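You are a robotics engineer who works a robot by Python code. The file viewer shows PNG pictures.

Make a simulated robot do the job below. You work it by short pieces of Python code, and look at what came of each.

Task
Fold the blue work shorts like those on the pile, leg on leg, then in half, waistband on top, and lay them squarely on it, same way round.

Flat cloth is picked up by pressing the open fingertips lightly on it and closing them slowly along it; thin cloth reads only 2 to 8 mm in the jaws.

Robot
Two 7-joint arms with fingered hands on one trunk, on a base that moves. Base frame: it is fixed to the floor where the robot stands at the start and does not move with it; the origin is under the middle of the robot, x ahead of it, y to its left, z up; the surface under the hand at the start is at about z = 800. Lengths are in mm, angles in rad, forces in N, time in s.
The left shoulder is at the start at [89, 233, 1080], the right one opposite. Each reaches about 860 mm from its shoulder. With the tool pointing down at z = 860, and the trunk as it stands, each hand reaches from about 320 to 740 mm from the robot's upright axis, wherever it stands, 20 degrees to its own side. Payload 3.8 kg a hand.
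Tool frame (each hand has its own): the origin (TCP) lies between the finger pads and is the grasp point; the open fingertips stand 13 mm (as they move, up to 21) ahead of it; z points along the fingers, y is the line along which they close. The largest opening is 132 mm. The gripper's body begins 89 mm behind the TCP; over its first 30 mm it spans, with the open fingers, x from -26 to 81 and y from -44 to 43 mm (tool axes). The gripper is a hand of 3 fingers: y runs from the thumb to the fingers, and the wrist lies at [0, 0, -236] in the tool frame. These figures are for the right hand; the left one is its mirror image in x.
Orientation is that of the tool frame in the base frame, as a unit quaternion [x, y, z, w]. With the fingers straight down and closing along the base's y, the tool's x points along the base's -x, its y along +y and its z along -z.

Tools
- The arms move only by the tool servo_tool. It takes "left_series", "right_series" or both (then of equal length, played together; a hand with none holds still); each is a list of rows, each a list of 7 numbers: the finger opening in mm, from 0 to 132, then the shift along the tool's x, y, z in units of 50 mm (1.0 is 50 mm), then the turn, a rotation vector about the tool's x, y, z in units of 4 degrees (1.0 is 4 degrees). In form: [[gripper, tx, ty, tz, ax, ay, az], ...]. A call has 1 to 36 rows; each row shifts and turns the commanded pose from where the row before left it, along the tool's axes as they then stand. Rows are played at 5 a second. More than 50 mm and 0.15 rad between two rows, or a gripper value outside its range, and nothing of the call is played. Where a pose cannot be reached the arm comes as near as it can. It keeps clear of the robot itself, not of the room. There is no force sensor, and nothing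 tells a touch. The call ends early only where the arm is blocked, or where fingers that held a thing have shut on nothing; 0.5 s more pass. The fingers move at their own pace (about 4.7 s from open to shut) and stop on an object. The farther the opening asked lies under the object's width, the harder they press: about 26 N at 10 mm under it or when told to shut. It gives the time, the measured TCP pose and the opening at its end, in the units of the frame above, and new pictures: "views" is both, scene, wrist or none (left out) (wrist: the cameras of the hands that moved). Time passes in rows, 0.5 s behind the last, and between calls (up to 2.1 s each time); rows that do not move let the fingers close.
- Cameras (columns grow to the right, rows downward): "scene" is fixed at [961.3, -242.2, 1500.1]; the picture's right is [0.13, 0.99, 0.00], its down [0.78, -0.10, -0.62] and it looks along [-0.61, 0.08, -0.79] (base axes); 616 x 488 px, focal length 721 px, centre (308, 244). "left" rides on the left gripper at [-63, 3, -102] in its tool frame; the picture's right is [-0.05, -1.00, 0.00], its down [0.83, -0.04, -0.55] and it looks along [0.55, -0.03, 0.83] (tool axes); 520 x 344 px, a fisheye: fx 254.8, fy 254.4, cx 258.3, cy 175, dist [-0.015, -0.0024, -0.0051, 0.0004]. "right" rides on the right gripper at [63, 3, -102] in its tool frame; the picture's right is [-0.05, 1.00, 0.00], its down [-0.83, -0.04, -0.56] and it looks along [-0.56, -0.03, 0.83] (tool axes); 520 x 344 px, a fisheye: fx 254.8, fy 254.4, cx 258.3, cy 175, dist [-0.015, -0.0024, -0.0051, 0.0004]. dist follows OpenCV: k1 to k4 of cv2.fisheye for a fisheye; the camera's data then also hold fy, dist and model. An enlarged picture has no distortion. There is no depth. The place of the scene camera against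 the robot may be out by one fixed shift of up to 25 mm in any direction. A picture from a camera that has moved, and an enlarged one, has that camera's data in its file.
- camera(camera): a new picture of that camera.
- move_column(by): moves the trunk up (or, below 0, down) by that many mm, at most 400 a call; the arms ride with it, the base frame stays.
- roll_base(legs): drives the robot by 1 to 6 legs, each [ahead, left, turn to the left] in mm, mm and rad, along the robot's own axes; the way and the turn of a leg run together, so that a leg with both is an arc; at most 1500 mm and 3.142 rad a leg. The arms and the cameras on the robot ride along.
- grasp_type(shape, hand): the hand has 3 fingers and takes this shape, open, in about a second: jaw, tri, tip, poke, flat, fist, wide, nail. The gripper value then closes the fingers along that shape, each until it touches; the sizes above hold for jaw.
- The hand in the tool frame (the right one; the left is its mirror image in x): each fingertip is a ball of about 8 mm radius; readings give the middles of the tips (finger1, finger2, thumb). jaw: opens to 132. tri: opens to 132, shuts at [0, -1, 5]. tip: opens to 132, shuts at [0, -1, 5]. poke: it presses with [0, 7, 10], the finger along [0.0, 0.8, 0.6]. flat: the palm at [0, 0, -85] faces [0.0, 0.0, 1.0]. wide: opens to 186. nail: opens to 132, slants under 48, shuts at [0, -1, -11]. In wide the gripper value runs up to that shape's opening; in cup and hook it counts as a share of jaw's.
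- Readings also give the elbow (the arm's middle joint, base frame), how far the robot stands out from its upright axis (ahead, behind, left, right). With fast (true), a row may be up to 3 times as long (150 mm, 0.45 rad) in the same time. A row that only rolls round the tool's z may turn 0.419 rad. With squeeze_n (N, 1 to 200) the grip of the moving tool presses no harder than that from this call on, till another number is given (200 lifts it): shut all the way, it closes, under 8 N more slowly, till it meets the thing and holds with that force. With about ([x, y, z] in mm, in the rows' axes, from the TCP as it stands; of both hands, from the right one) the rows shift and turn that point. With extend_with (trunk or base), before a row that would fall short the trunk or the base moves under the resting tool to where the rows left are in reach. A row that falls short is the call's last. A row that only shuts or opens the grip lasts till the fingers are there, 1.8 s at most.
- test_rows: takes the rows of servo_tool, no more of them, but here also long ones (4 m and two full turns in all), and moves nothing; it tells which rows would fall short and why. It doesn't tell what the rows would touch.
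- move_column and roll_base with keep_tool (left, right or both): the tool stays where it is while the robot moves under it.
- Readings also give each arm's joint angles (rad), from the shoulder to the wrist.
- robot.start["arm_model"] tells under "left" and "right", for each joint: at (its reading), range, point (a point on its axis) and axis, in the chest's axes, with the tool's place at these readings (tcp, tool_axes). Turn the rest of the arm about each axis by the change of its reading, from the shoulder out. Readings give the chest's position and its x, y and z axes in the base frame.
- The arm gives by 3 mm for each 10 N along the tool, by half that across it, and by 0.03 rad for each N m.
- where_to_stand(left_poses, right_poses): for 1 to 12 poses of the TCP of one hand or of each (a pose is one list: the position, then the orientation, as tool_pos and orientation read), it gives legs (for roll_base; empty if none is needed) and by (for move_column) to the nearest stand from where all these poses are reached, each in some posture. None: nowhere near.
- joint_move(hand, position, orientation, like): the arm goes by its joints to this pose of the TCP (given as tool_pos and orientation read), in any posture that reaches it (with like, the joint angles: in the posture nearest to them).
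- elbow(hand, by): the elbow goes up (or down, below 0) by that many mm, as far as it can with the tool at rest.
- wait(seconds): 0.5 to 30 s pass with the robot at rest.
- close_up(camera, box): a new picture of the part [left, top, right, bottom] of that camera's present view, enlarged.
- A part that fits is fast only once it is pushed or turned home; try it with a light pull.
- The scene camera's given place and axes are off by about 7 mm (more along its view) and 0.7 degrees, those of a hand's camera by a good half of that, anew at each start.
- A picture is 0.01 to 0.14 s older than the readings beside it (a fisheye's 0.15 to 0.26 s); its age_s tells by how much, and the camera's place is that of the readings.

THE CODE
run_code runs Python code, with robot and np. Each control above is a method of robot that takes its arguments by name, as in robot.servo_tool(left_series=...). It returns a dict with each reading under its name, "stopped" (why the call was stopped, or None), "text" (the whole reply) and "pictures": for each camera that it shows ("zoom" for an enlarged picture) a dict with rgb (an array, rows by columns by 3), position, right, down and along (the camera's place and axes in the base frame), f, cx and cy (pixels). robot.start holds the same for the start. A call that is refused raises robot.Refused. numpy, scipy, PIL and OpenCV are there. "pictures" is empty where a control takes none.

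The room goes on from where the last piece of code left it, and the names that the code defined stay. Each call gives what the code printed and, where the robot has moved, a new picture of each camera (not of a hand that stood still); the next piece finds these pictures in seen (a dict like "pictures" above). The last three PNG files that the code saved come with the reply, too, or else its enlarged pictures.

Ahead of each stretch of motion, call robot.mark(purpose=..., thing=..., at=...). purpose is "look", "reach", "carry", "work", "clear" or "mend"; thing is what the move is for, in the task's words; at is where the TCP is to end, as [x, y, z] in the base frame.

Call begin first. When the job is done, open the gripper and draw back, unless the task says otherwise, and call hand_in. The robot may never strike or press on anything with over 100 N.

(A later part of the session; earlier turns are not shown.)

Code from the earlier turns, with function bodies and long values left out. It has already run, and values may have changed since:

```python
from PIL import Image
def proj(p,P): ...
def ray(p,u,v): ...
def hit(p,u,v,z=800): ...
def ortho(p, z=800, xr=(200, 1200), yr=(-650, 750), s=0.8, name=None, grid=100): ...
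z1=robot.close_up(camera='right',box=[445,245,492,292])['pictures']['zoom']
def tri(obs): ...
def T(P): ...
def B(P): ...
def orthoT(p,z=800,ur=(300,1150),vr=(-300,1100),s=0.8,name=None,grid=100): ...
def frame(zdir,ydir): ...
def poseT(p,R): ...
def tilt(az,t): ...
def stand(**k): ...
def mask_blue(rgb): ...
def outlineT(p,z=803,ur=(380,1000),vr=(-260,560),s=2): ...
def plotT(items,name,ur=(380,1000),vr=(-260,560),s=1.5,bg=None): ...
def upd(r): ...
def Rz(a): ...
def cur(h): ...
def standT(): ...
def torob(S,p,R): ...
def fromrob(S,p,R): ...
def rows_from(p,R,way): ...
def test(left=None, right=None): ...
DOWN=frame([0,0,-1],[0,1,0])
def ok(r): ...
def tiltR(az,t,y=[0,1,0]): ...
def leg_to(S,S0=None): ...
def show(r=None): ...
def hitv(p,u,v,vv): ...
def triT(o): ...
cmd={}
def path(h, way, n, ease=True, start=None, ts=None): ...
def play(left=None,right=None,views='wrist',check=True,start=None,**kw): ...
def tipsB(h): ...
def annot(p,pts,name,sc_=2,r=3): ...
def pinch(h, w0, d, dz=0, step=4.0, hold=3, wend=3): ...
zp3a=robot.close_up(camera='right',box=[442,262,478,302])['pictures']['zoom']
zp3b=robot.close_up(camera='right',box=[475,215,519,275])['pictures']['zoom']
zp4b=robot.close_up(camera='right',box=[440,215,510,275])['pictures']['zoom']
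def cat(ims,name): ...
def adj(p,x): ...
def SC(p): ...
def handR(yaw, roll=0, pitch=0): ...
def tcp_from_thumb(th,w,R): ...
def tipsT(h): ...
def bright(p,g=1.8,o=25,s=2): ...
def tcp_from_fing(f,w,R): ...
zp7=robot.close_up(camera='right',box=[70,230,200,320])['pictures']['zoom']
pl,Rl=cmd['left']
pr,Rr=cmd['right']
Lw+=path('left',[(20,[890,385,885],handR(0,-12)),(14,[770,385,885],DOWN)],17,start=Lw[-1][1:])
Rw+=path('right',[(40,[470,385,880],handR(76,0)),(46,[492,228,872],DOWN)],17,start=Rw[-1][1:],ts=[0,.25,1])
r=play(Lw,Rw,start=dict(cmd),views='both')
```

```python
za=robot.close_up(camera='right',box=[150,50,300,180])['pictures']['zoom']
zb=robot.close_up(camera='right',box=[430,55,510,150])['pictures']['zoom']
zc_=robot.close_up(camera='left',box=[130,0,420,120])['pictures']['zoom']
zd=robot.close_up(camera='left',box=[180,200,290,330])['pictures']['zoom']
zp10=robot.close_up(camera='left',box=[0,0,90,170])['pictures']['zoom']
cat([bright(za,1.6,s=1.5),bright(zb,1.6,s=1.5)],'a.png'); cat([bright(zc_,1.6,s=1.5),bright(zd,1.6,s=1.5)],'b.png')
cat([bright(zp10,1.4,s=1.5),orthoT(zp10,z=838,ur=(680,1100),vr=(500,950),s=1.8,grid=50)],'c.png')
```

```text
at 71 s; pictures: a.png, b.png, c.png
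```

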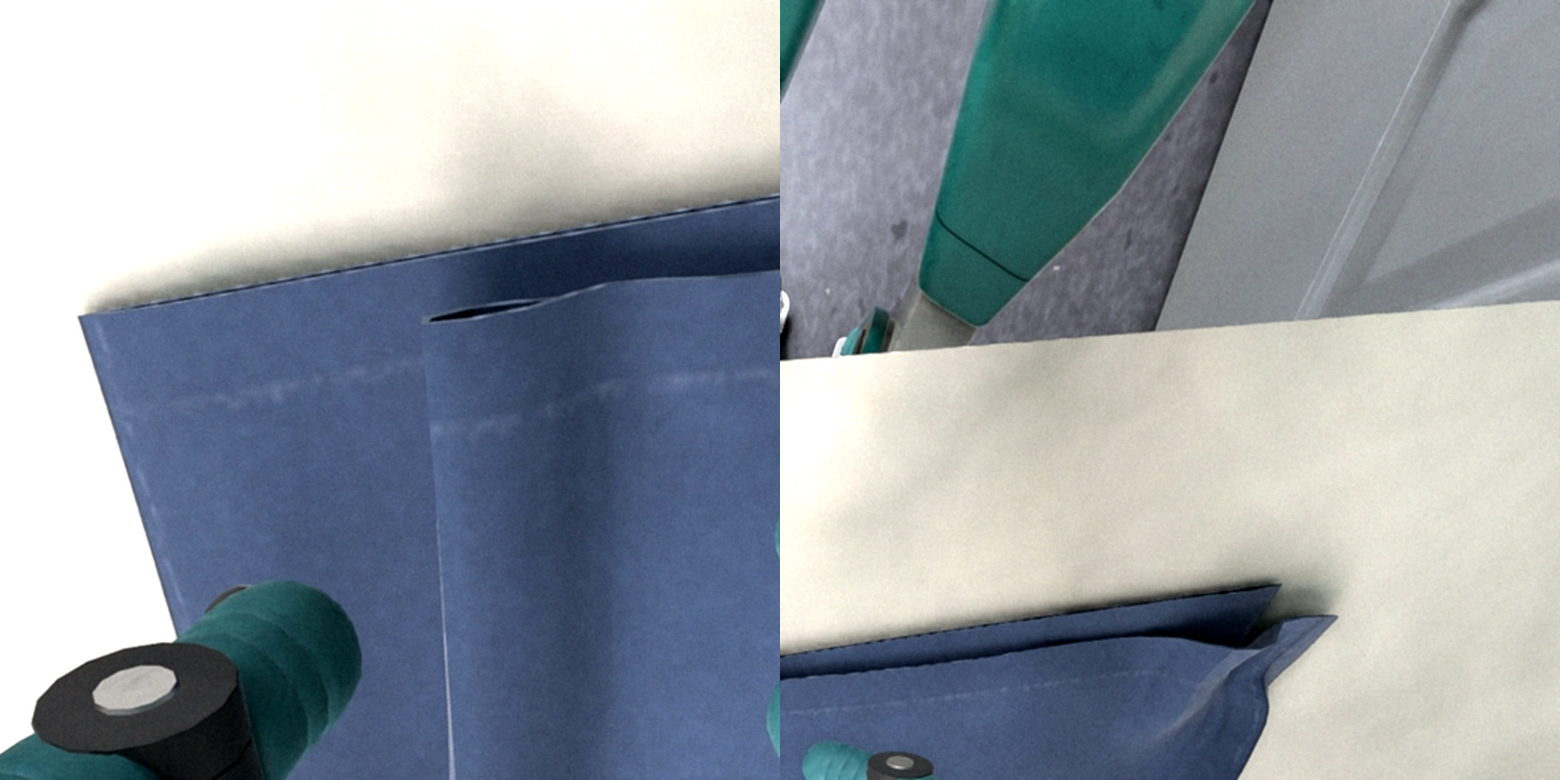

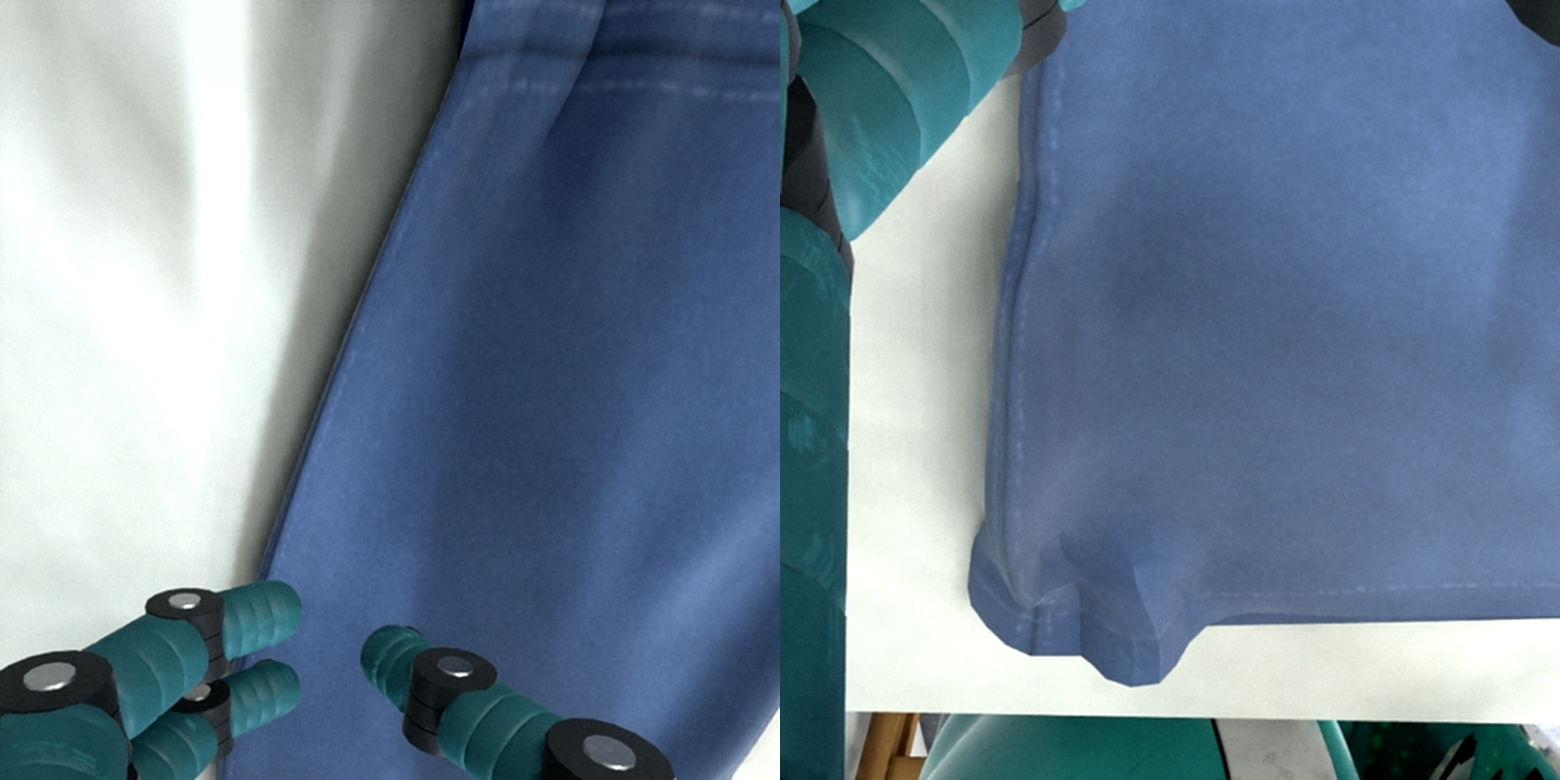

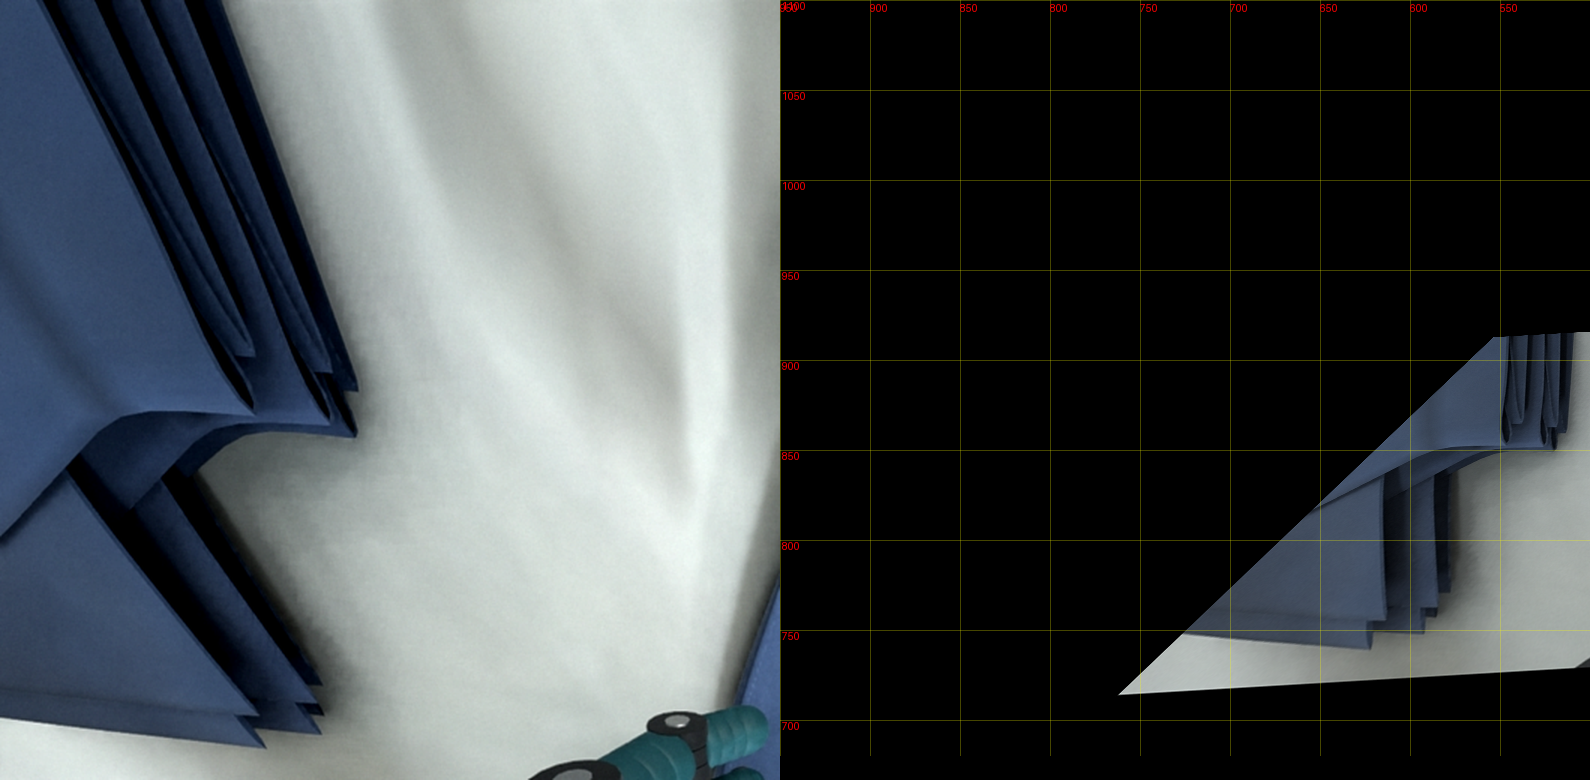

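```python
ze_=robot.close_up(camera='right',box=[425,80,505,240])['pictures']['zoom']
zf=robot.close_up(camera='left',box=[150,150,440,330])['pictures']['zoom']
zg=SC(robot.close_up(camera='scene',box=[350,275,616,488])['pictures']['zoom'])
kw=dict(ur=(400,760),vr=(130,500),s=2,grid=50)
def bo(I,g=2,o=30): return Image.fromarray(np.clip((np.array(I).astype(float)-o)*g,0,255).astype(np.uint8))
cat([bo(orthoT(ze_,z=808,**kw),1.6),bo(orthoT(zf,z=808,**kw))],'a.png')
cat([bright(zg,3,o=35,s=1.4),bright(zf,2.6,o=45,s=1.5)],'b.png')
```

```text
at 71 s; pictures: a.png, b.png
```

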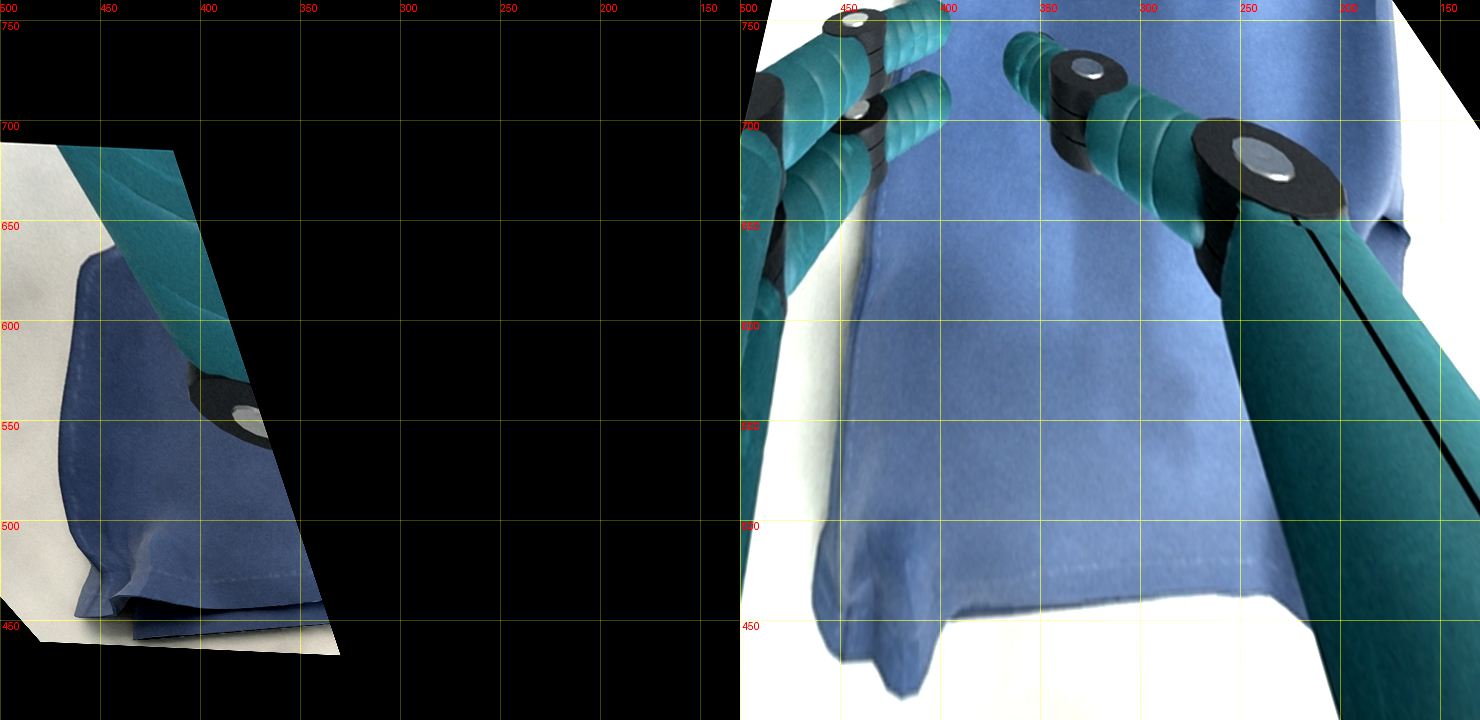

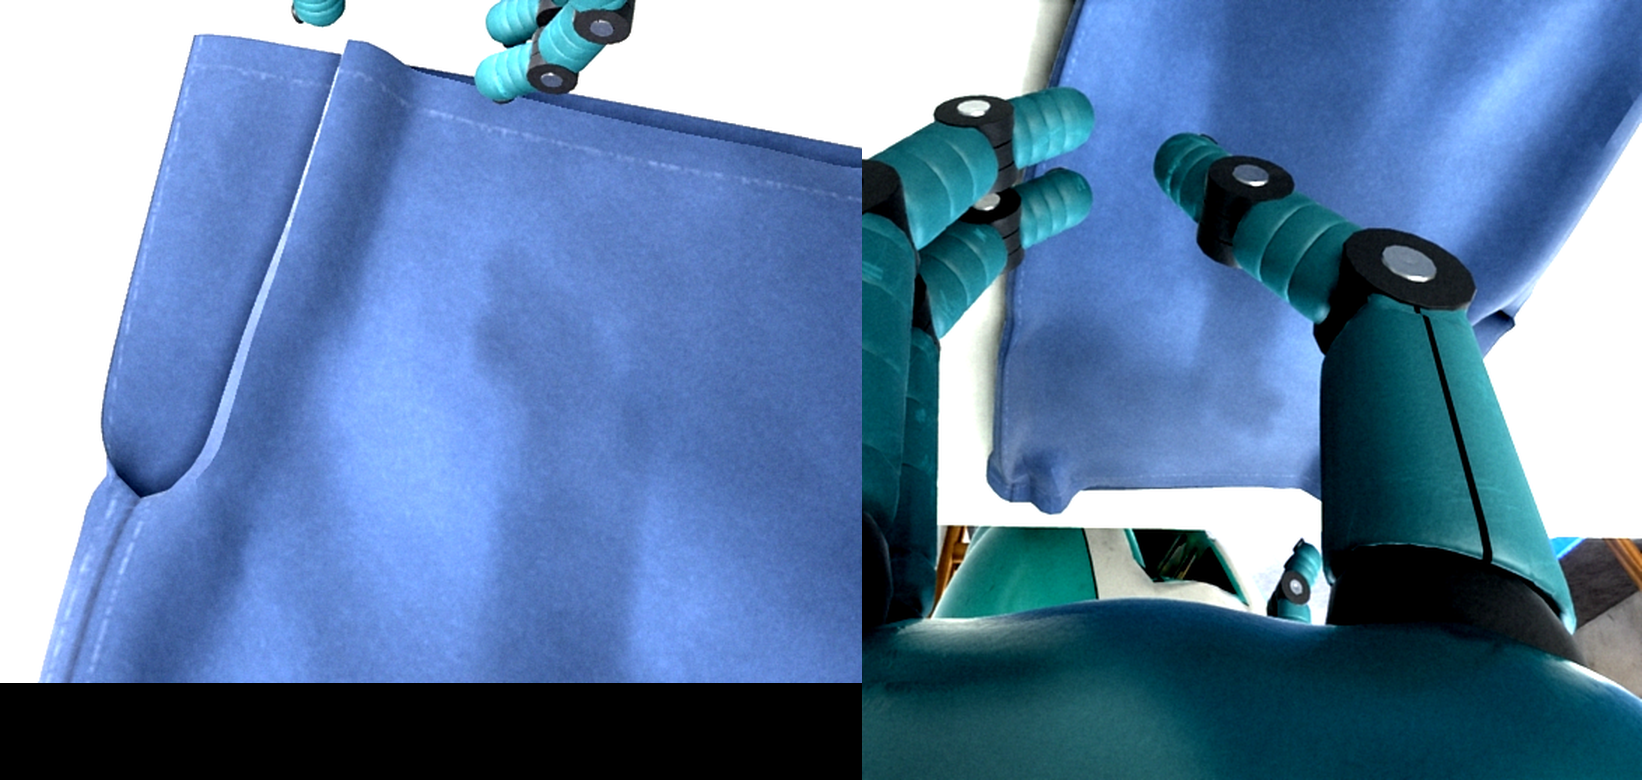

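```python
robot.mark(purpose='mend',thing='blue work shorts: align the top leg on the lower one',at=B([545,205,835]).tolist())
Rr=handR(0,0)
p0=np.array([545,222,816.0])
Rw=path('right',[(46,p0+[-8,0,25],Rr),(46,p0,Rr)],8,start=cmd['right'])
for w in range(42,21,-4): Rw.append((w,p0+[0,(46-w)/2,-(46-w)*0.06],Rr))
r=play(None,Rw,start=dict(cmd),views='both',squeeze_n=8)
if r:
    print(tipsT('right'))
    a=robot.close_up(camera='right',box=[160,40,360,240])['pictures']['zoom']
    b=SC(robot.close_up(camera='scene',box=[380,270,540,400])['pictures']['zoom'])
    cat([bright(a,1.6,s=1.5),bright(b,2,s=1.5)],'a.png')
```

```text
right err [-2.   1.5  1.5]
t 74.2 stand [182.  338.5 -26. ] chest [334.0, 193.7, 1067.3] [0.5565, -0.6913, -0.4609]
left [767.8 385.3 885. ] z [0.01, 0.0, -1.0] y [-0.0, 1.0, 0.0] w 15.0 q [1.86, 1.48, -1.26, 1.84, -1.41, 1.54, -0.31] elb [ 646.4  659.3 1125.1] tips [[-11.9, 14.8, 4.8], [12.2, 14.8, 5.0], [0.2, -17.3, 3.7]]
right [543.  235.5 816.1] z [-0.0, 0.0, -1.0] y [-0.01, 1.0, 0.0] w 19.7 q [2.57, 0.44, -1.96, 1.88, -1.14, 0.89, 2.79] elb [ 438.4   18.7 1230. ] tips [[12.6, 13.8, 3.4], [-11.6, 15.1, 4.6], [-0.5, -12.4, 2.5]]
[[530.3 249.2 812.8]
 [554.4 250.7 811.5]
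 [543.6 223.1 813.6]]
at 74 s; pictures: scene, right, a.png
```

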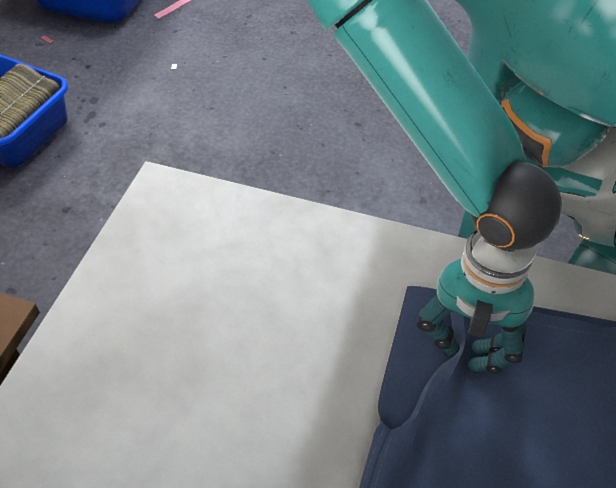

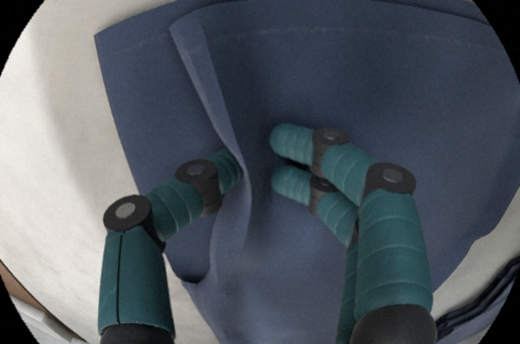

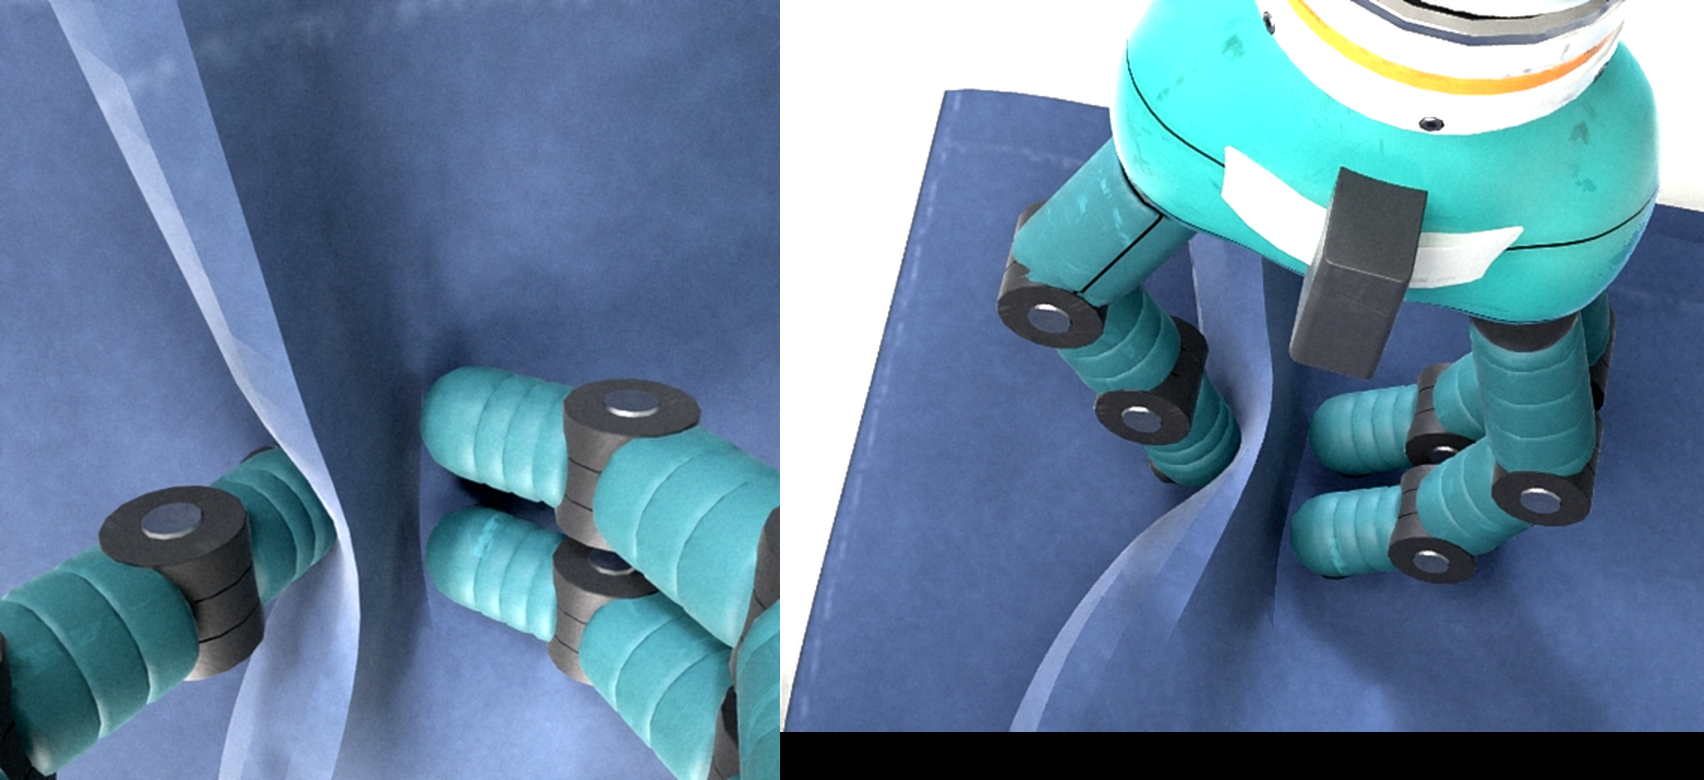

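```python
p,R=cmd['right']
Rw=[(17,p+[0,2.5,0],R),(12.5,p+[0,4.5,0],R),(0,p+[0,7,0],R),(0,p+[0,8,0],R),(0,p+[0,8,0],R),(0,p+[0,8,0],R)]
Rw+=path('right',[(0,[545,230,845],R),(0,[544,198,838],R)],10,start=(p+[0,8,0],R))
Lw=path('left',[(0,[610,385,875],DOWN)],len(Rw),start=cmd['left'])
Lw=[(14,)+w[1:] for w in Lw]
r=play(Lw,Rw,start=dict(cmd),views='both',squeeze_n=8)
if r:
    R11,L11,S11=r['pictures']['right'],r['pictures']['left'],SC(r['pictures']['scene'])
    kw=dict(ur=(400,900),vr=(100,500),s=1.5,grid=50)
    cat([bo(orthoT(p_,z=806,**kw),1.5) for p_ in (S11,R11,L11)],'a.png')
```

```text
left err [-2.1 -1.   0. ]
right err [-1.7  0.9  0.5]
t 78.1 stand [182.  338.5 -26. ] chest [334.1, 193.5, 1067.1] [0.5564, -0.691, -0.4614]
left [607.9 384.  875. ] z [0.0, 0.0, -1.0] y [-0.01, 1.0, 0.0] w 15.0 q [1.89, 1.57, -1.25, 2.42, -1.39, 1.47, 0.18] elb [ 630.6  680.9 1137.9] tips [[-11.9, 14.8, 4.8], [12.2, 14.8, 5.0], [0.2, -17.3, 3.7]]
right [542.3 198.9 838.5] z [-0.0, 0.0, -1.0] y [-0.0, 1.0, 0.0] w 8.8 q [2.59, 0.57, -1.97, 1.94, -1.13, 0.93, 2.72] elb [ 420.   -15.5 1244.1] tips [[12.1, 7.9, 2.8], [-11.5, 9.1, 4.0], [0.2, -9.3, 1.4]]
at 78 s; pictures: scene, right, left, a.png
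```

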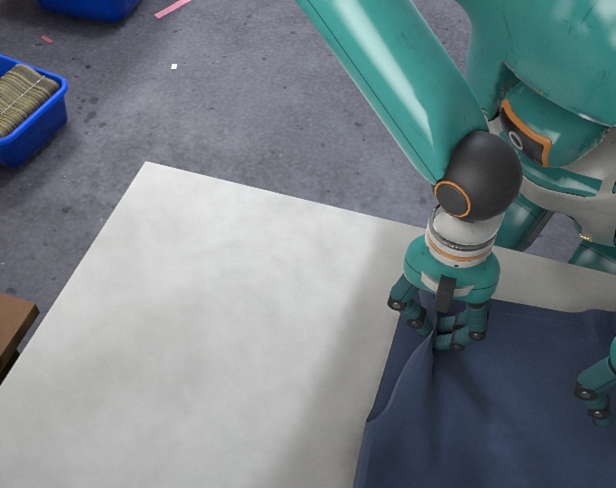

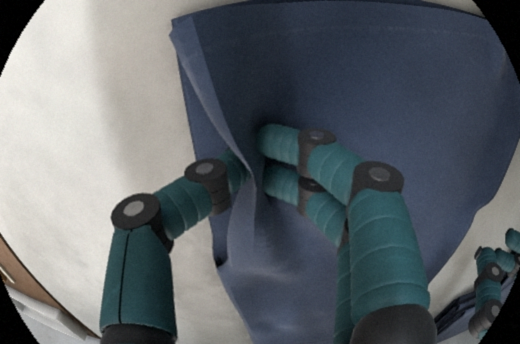

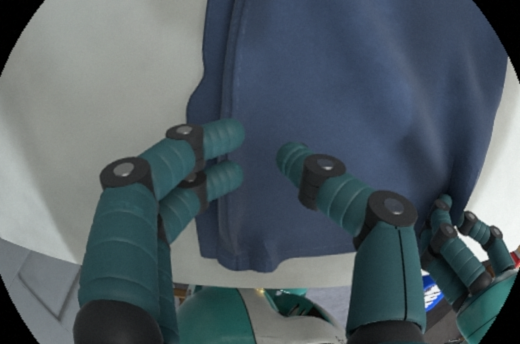

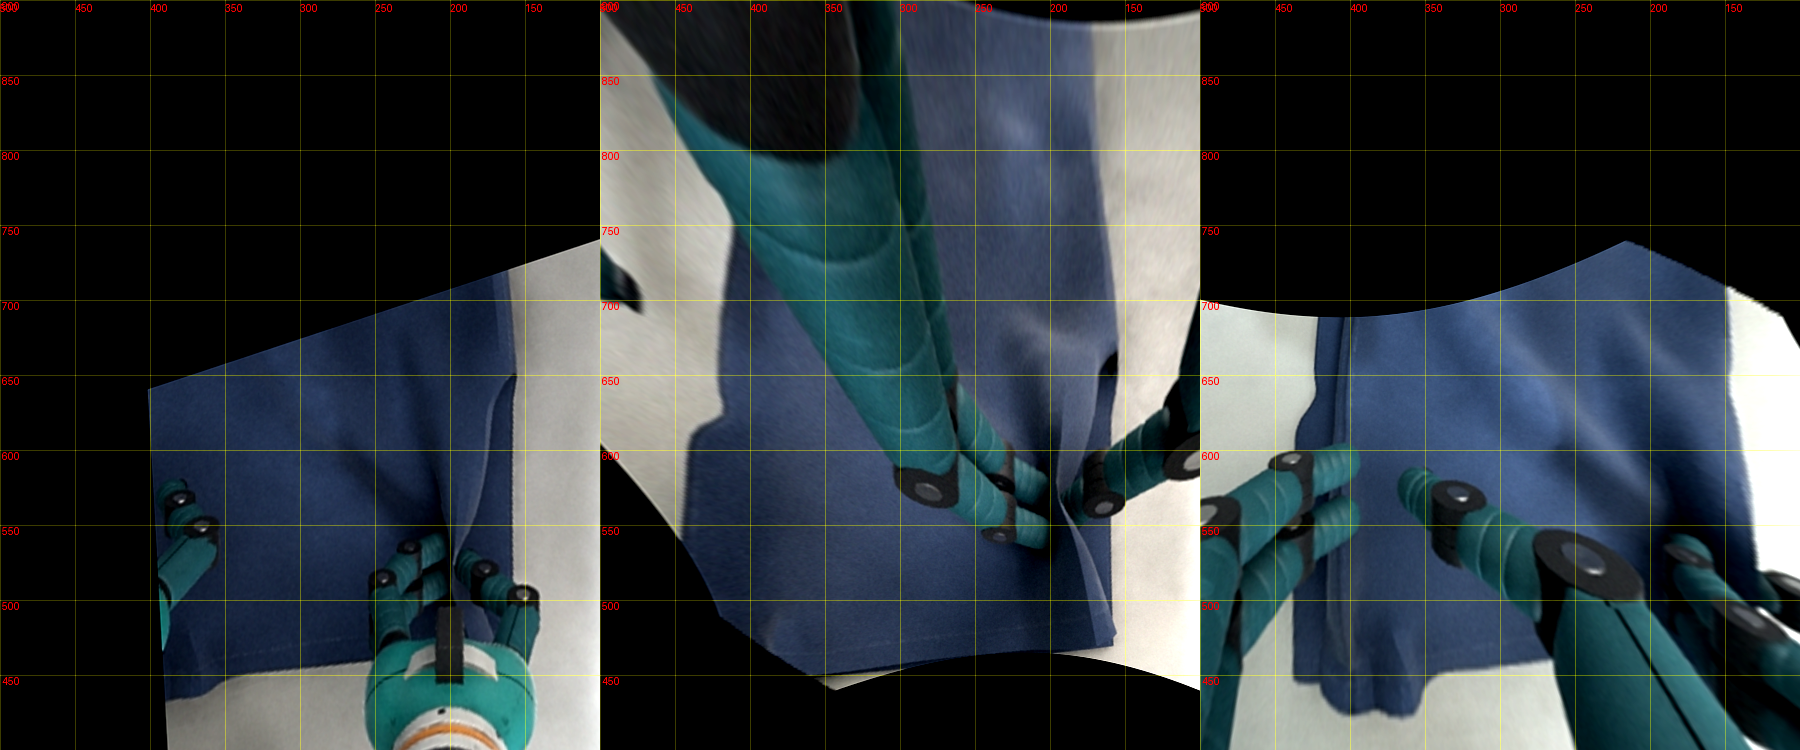

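```python
robot.mark(purpose='work',thing='blue work shorts: smooth the side seam flat',at=B([562,428,819]).tolist())
Lw=path('left',[(14,[575,368,840],DOWN),(14,[565,372,823],DOWN),(14,[563,400,820],DOWN),(14,[563,426,818],DOWN)],14,start=cmd['left'])
Rw=path('right',[(0,[544,197,823],DOWN)],6,start=cmd['right']); Rw+=[Rw[-1]]*8
r=play(Lw,Rw,start=dict(cmd),views='both')
if r:
    a=robot.close_up(camera='left',box=[150,0,400,300])['pictures']['zoom']
    b=robot.close_up(camera='right',box=[400,20,519,240])['pictures']['zoom']
    cat([bright(a,1.8,s=1.5),bright(b,1.5,s=1.5)],'a.png')
```

```text
NOT PLAYED left hand would fall short: row 9, 10, 11, 12, 13 (row 9: joint 4, 6 at its end (1 is at the shoulder); short by 12.0 mm and 0.0 rad; another posture of the arm reaches the last pose; with extend_with the robot looks for a place from which the rows are in reach)
left fingertips at the last pose, as now bent (base frame): [[706.0, 156.0, 813.0], [684.0, 166.0, 813.0], [681.0, 132.0, 814.0]]
right fingertips at the last pose, as now bent (base frame): [[567.0, -39.0, 821.0], [589.0, -48.0, 820.0], [571.0, -59.0, 822.0]]
at 78 s; pictures: scene
```

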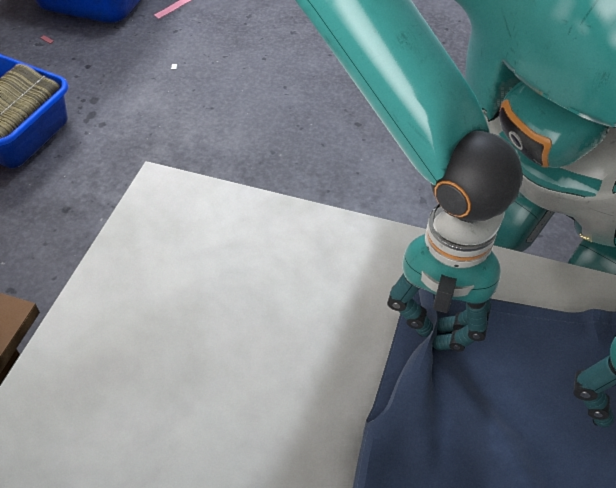

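```python
Rs=frame(tilt(180,9),[0,1,0])
Lw=path('left',[(14,[598,368,841],Rs),(14,[592,372,825],Rs),(14,[592,400,821.5],Rs),(14,[592,424,819.5],Rs)],14,start=cmd['left'])
r=play(Lw,Rw,start=dict(cmd),views='both')
if r:
    a=robot.close_up(camera='left',box=[150,0,400,300])['pictures']['zoom']
    b=robot.close_up(camera='right',box=[400,20,519,240])['pictures']['zoom']
    cat([bright(a,1.8,s=1.5),bright(b,1.5,s=1.5)],'a.png')
```

```text
left err [-2.1 -0.2  0.3]
right err [-2.1  0.7  0.4]
t 81.2 stand [182.  338.5 -26. ] chest [334.1, 193.6, 1067.1] [0.5564, -0.6911, -0.4613]
left [589.9 423.8 819.8] z [-0.15, 0.0, -0.99] y [-0.01, 1.0, 0.0] w 14.6 q [1.69, 1.68, -1.3, 2.42, -1.4, 1.33, 0.02] elb [ 609.8  714.1 1123.9] tips [[-11.9, 14.8, 4.8], [12.2, 14.8, 5.0], [0.2, -17.3, 3.7]]
right [541.9 197.7 823.4] z [-0.0, 0.0, -1.0] y [-0.0, 1.0, 0.0] w 8.8 q [2.57, 0.56, -1.99, 1.94, -1.16, 0.9, 2.74] elb [ 425.1  -13.9 1236.1] tips [[12.1, 7.9, 2.8], [-11.5, 9.1, 4.0], [0.2, -9.3, 1.4]]
at 81 s; pictures: scene, right, left, a.png
```

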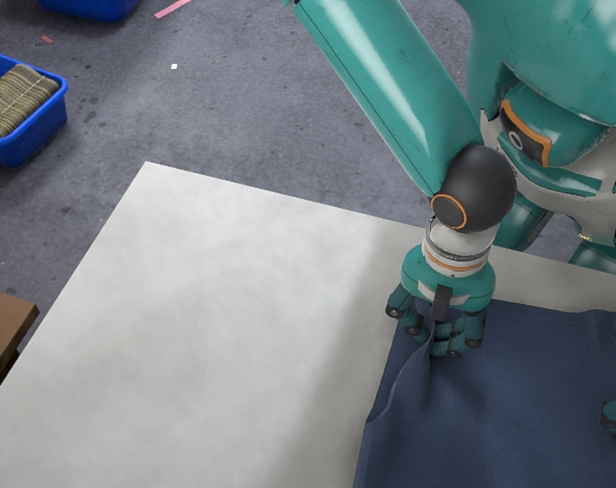

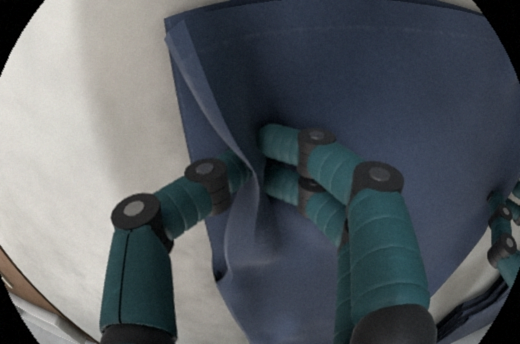

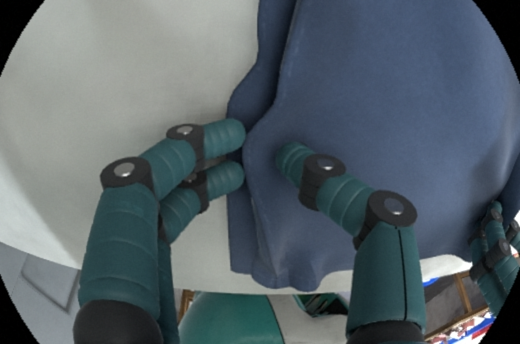

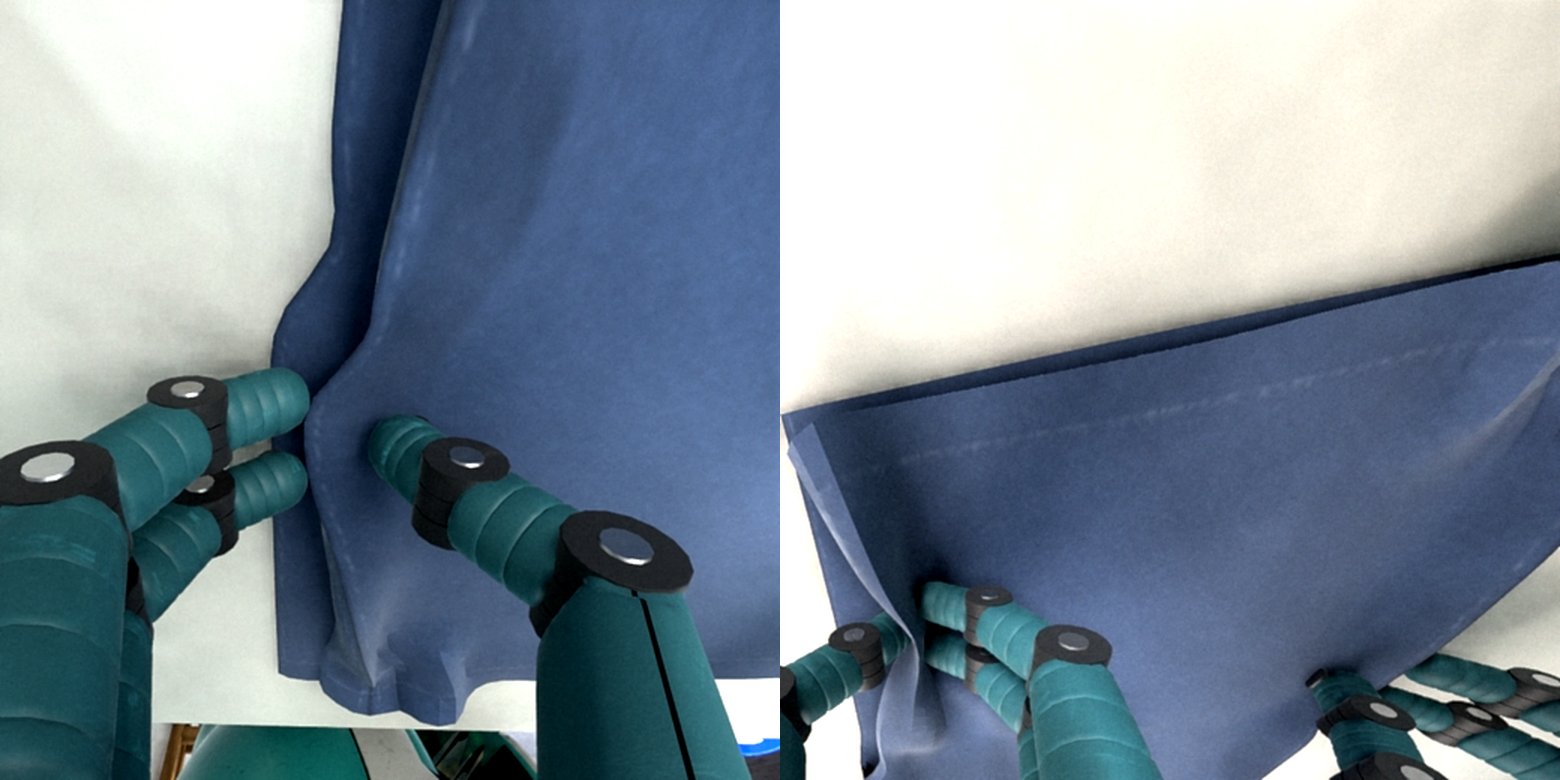

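```python
print('band near corner',triT([(zp10,170,276),(zp3a,443,127)]))
print('band near corner, 2nd pair',triT([(zp10,220,281),(zp3a,375,86)]))
print('band near corner, bottom pair',triT([(zp10,238,291),(zp3a,354,46)]))
print('top lower hem corner',triT([(zp10,177,498),(zp4b,117,186),(z1,273,170)]))
print('top upper hem corner',triT([(zp10,173,477),(zp4b,86,209),(z1,235,185)]))
print('bottom hem corner',triT([(zp10,216,477),(zp4b,80,150),(z1,221,131)]))
print('fold near corner',triT([(z1,410,263),(zp4b,405,226),(zp7,473,303)]),triT([(z1,410,263),(zp4b,405,226)]))
print('fold far corner',triT([(zp4b,147,411),(zp3b,385,134)]))
print('band far corner',triT([(zp3a,152,355),(zp7,120,171)]))
print('room corner on table?',T(hit(zp3a,0,287,800)),T(hit(zp4b,519,111,800)),T(hit(zp4b,392,205,800)))
# room corner line from two views
for p_,u_,v_ in ((zp4b,214,370),(zp4b,350,519),(z1,90,402),(zp3b,412,122)):
    o=T(p_['position']); d=T(ray(p_,u_,v_)); print(o[:2],d[1]/d[0])
```

```text
band near corner (array([852.6, 551.4, 835. ]), array([1.5, 1.5]))
band near corner, 2nd pair (array([854.6, 545.9, 817.8]), array([1.8, 1.8]))
band near corner, bottom pair (array([853.3, 552.8, 802.3]), array([2., 2.]))
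top lower hem corner (array([733. , 633.1, 832.3]), array([2.6, 2.5, 4.7]))
top upper hem corner (array([751.2, 620.1, 835.3]), array([2.5, 2. , 4.1]))
bottom hem corner (array([736.2, 637.2, 800.7]), array([2.5, 1.7, 3.9]))
fold near corner (array([755.2, 794.7, 850.8]), array([2.5, 0.9, 2. ])) (array([757.2, 799.3, 850.3]), array([1.4, 1.4]))
fold far corner (array([1024.6,  798.4,  846.7]), array([0.3, 0.3]))
band far corner (array([1035.5,  543.7,  838.7]), array([0.6, 0.6]))
room corner on table? [1058.7  515.6  800. ] [712.7 896.1 800. ] [806.9 892.4 800. ]
[422.  258.7] 1.0424258772780837
[422.  258.7] 1.0333222838969724
[ 520.8 -205.9] 2.095489907379158
[421.1  22.1] 1.4052266977437635
at 81 s; pictures: none, as the robot has not moved
```

```python
robot.mark(purpose='reach',thing='blue work shorts, waistband (half fold)',at=B([908,190,818]).tolist())
S3=(258,262,0)
pl,Rl=cmd['left']; pr,Rr=cmd['right']
Rw=[(w,pr+[0,dv,dz],Rr) for w,dv,dz in [(8,-3,-1),(14,-7,-1),(19,-11,0),(25,-16,3),(30,-21,10)]]
Rw+=path('right',[(40,[560,165,885],handR(18)),(44,[690,160,930],handR(90))],16,start=Rw[-1][1:],ts=[0,.25,1])
Lw=path('left',[(20,[600,428,870],handR(10)),(44,[730,380,930],handR(90))],len(Rw),start=cmd['left'],ts=[0,.25,1])
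print(test([(standT(),)+Lw[-1][1:],(S3,)+Lw[-1][1:],(S3,[905,335,870],handR(90,2)),(S3,[905,335,812],handR(90,3))],[(standT(),)+Rw[-1][1:],(S3,)+Rw[-1][1:],(S3,[912,190,870],handR(90,2)),(S3,[912,190,812],handR(90,3))])['text'][:500])
r=play(Lw,Rw,start=dict(cmd),views='both')
if r:
    R12,L12,S12=r['pictures']['right'],r['pictures']['left'],SC(r['pictures']['scene'])
    kw=dict(ur=(400,1000),vr=(100,500),s=1.5,grid=50)
    cat([bo(orthoT(p_,z=806,**kw),1.5) for p_ in (S12,R12,L12)],'a.png')
```

```text
every row is in reach
left fingertips at the last pose, as now bent (base frame): [[770.0, -209.0, 807.0], [751.0, -225.0, 807.0], [781.0, -242.0, 806.0]]
right fingertips at the last pose, as now bent (base frame): [[649.0, -326.0, 810.0], [667.0, -310.0, 809.0], [669.0, -332.0, 810.0]]
left err [-2.4  0.1  0.8]
right err [-1.6  1.  -0.2]
t 85.9 stand [182.  338.5 -26. ] chest [334.0, 193.5, 1067.4] [0.5565, -0.6912, -0.461]
left [727.6 380.1 930.8] z [0.01, 0.01, -1.0] y [-1.0, -0.01, -0.01] w 41.5 q [1.86, 1.5, -1.1, 1.96, -1.35, 1.67, 1.39] elb [ 643.1  663.5 1131.9] tips [[-11.9, 30.2, 4.6], [12.0, 28.5, 6.2], [-0.1, -30.3, 5.6]]
right [688.4 161.  929.8] z [-0.01, 0.0, -1.0] y [-1.0, -0.0, 0.01] w 42.5 q [2.4, 0.5, -1.64, 1.22, -1.12, 1.46, 0.7] elb [ 447.6  -12.2 1189. ] tips [[12.3, 29.9, 5.6], [-11.5, 28.6, 6.2], [0.5, -30.9, 5.1]]
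at 86 s; pictures: scene, right, left, a.png
```

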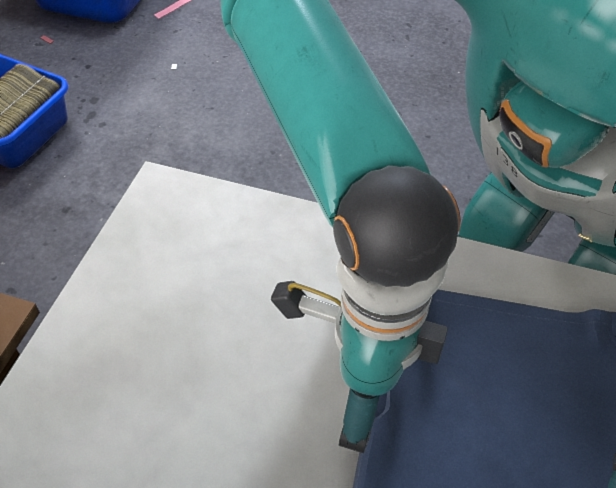

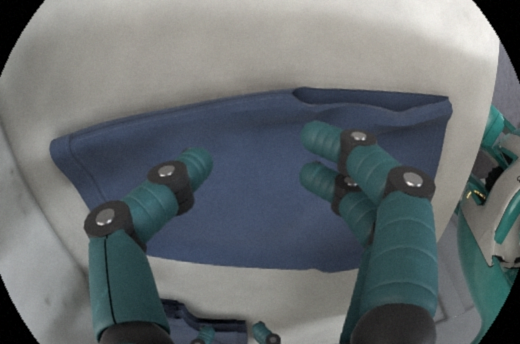

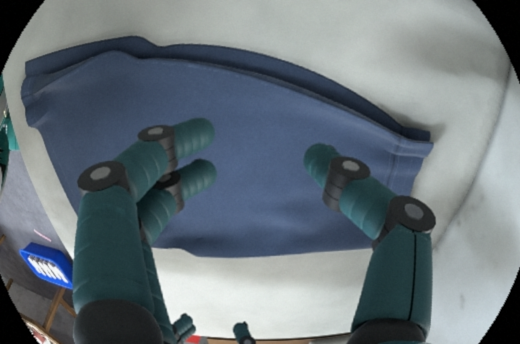

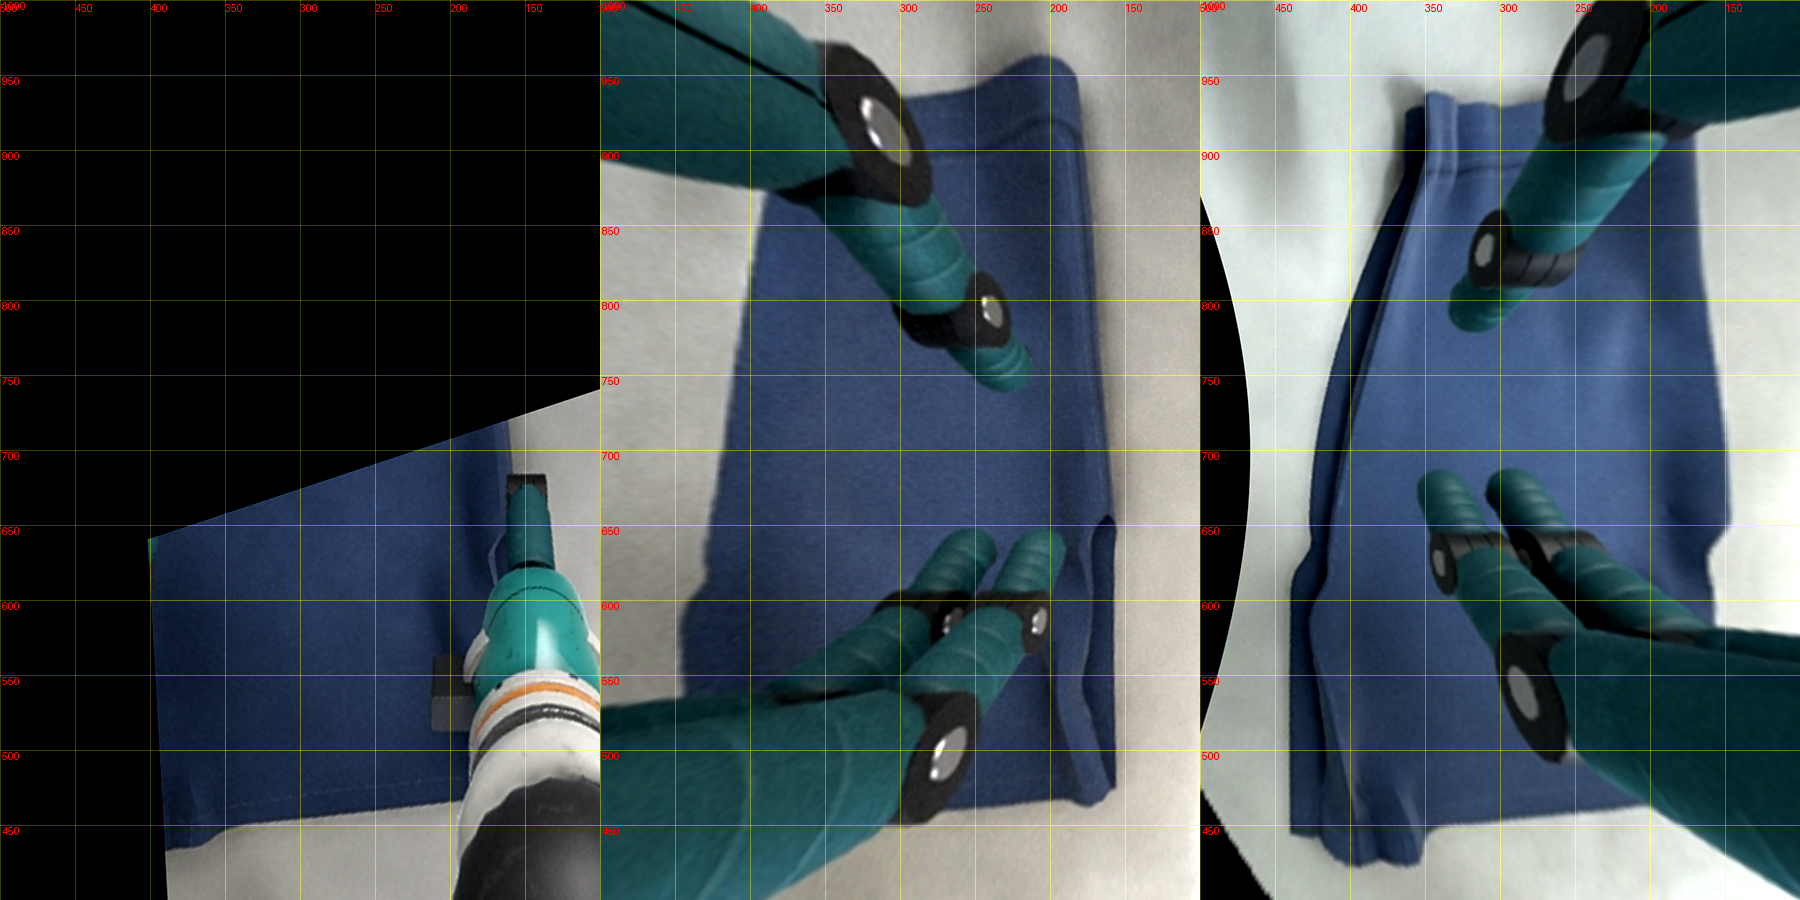

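```python
zp12=robot.close_up(camera='right',box=[160,292,256,344])['pictures']['zoom']
lg=leg_to(S3); print(lg)
r=upd(robot.roll_base(legs=[lg],keep_tool='both')); show(r)
for h in cmd: print(h,cur(h)[0]-cmd[h][0])
t=robot.test_rows(left_series=[[44,0,0,0,0,0,0]],right_series=[[44,0,0,0,0,0,0]]); print(t['text']); print(tipsB('left'),tipsB('right'))
bright(zp12,1.6,s=2).save('a.png')
```

```text
[92.03792560014352, -57.90534813781455, 0.4539223577494233]
t 90.3 stand [254.1 261.9   0.5] chest [380.7, 109.6, 1072.4] [0.8103, -0.3715, -0.4533]
left [724.7 385.4 930.6] z [0.0, 0.01, -1.0] y [-1.0, -0.01, -0.0] w 41.5 q [1.96, 1.06, -1.12, 1.91, -1.4, 1.71, 1.31] elb [ 619.   661.1 1121. ] tips [[-11.9, 30.2, 4.6], [12.0, 28.5, 6.2], [-0.1, -30.3, 5.6]]
right [688.3 166.3 930. ] z [-0.0, -0.0, -1.0] y [-1.0, -0.01, 0.0] w 42.5 q [2.49, 1.08, -1.77, 2.03, -1.16, 1.29, 1.33] elb [ 596.2 -108.4 1237.9] tips [[12.3, 29.9, 5.6], [-11.5, 28.6, 6.2], [0.5, -30.9, 5.1]]
left [-5.3  5.4  0.6]
right [-1.7  6.3  0. ]
every row is in reach
left fingertips at the last pose, as now bent (base frame): [[798.0, 65.0, 925.0], [789.0, 43.0, 924.0], [847.0, 29.0, 926.0]]
right fingertips at the last pose, as now bent (base frame): [[662.0, -140.0, 925.0], [672.0, -118.0, 924.0], [722.0, -154.0, 926.0]]
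[[797.3  65.  926. ]
 [788.9  42.5 924.2]
 [847.4  29.1 925.1]] [[ 661.5 -140.3  924.5]
 [ 672.5 -119.1  923.8]
 [ 721.7 -154.6  924.9]]
at 90 s; pictures: scene, right, left, a.png
```

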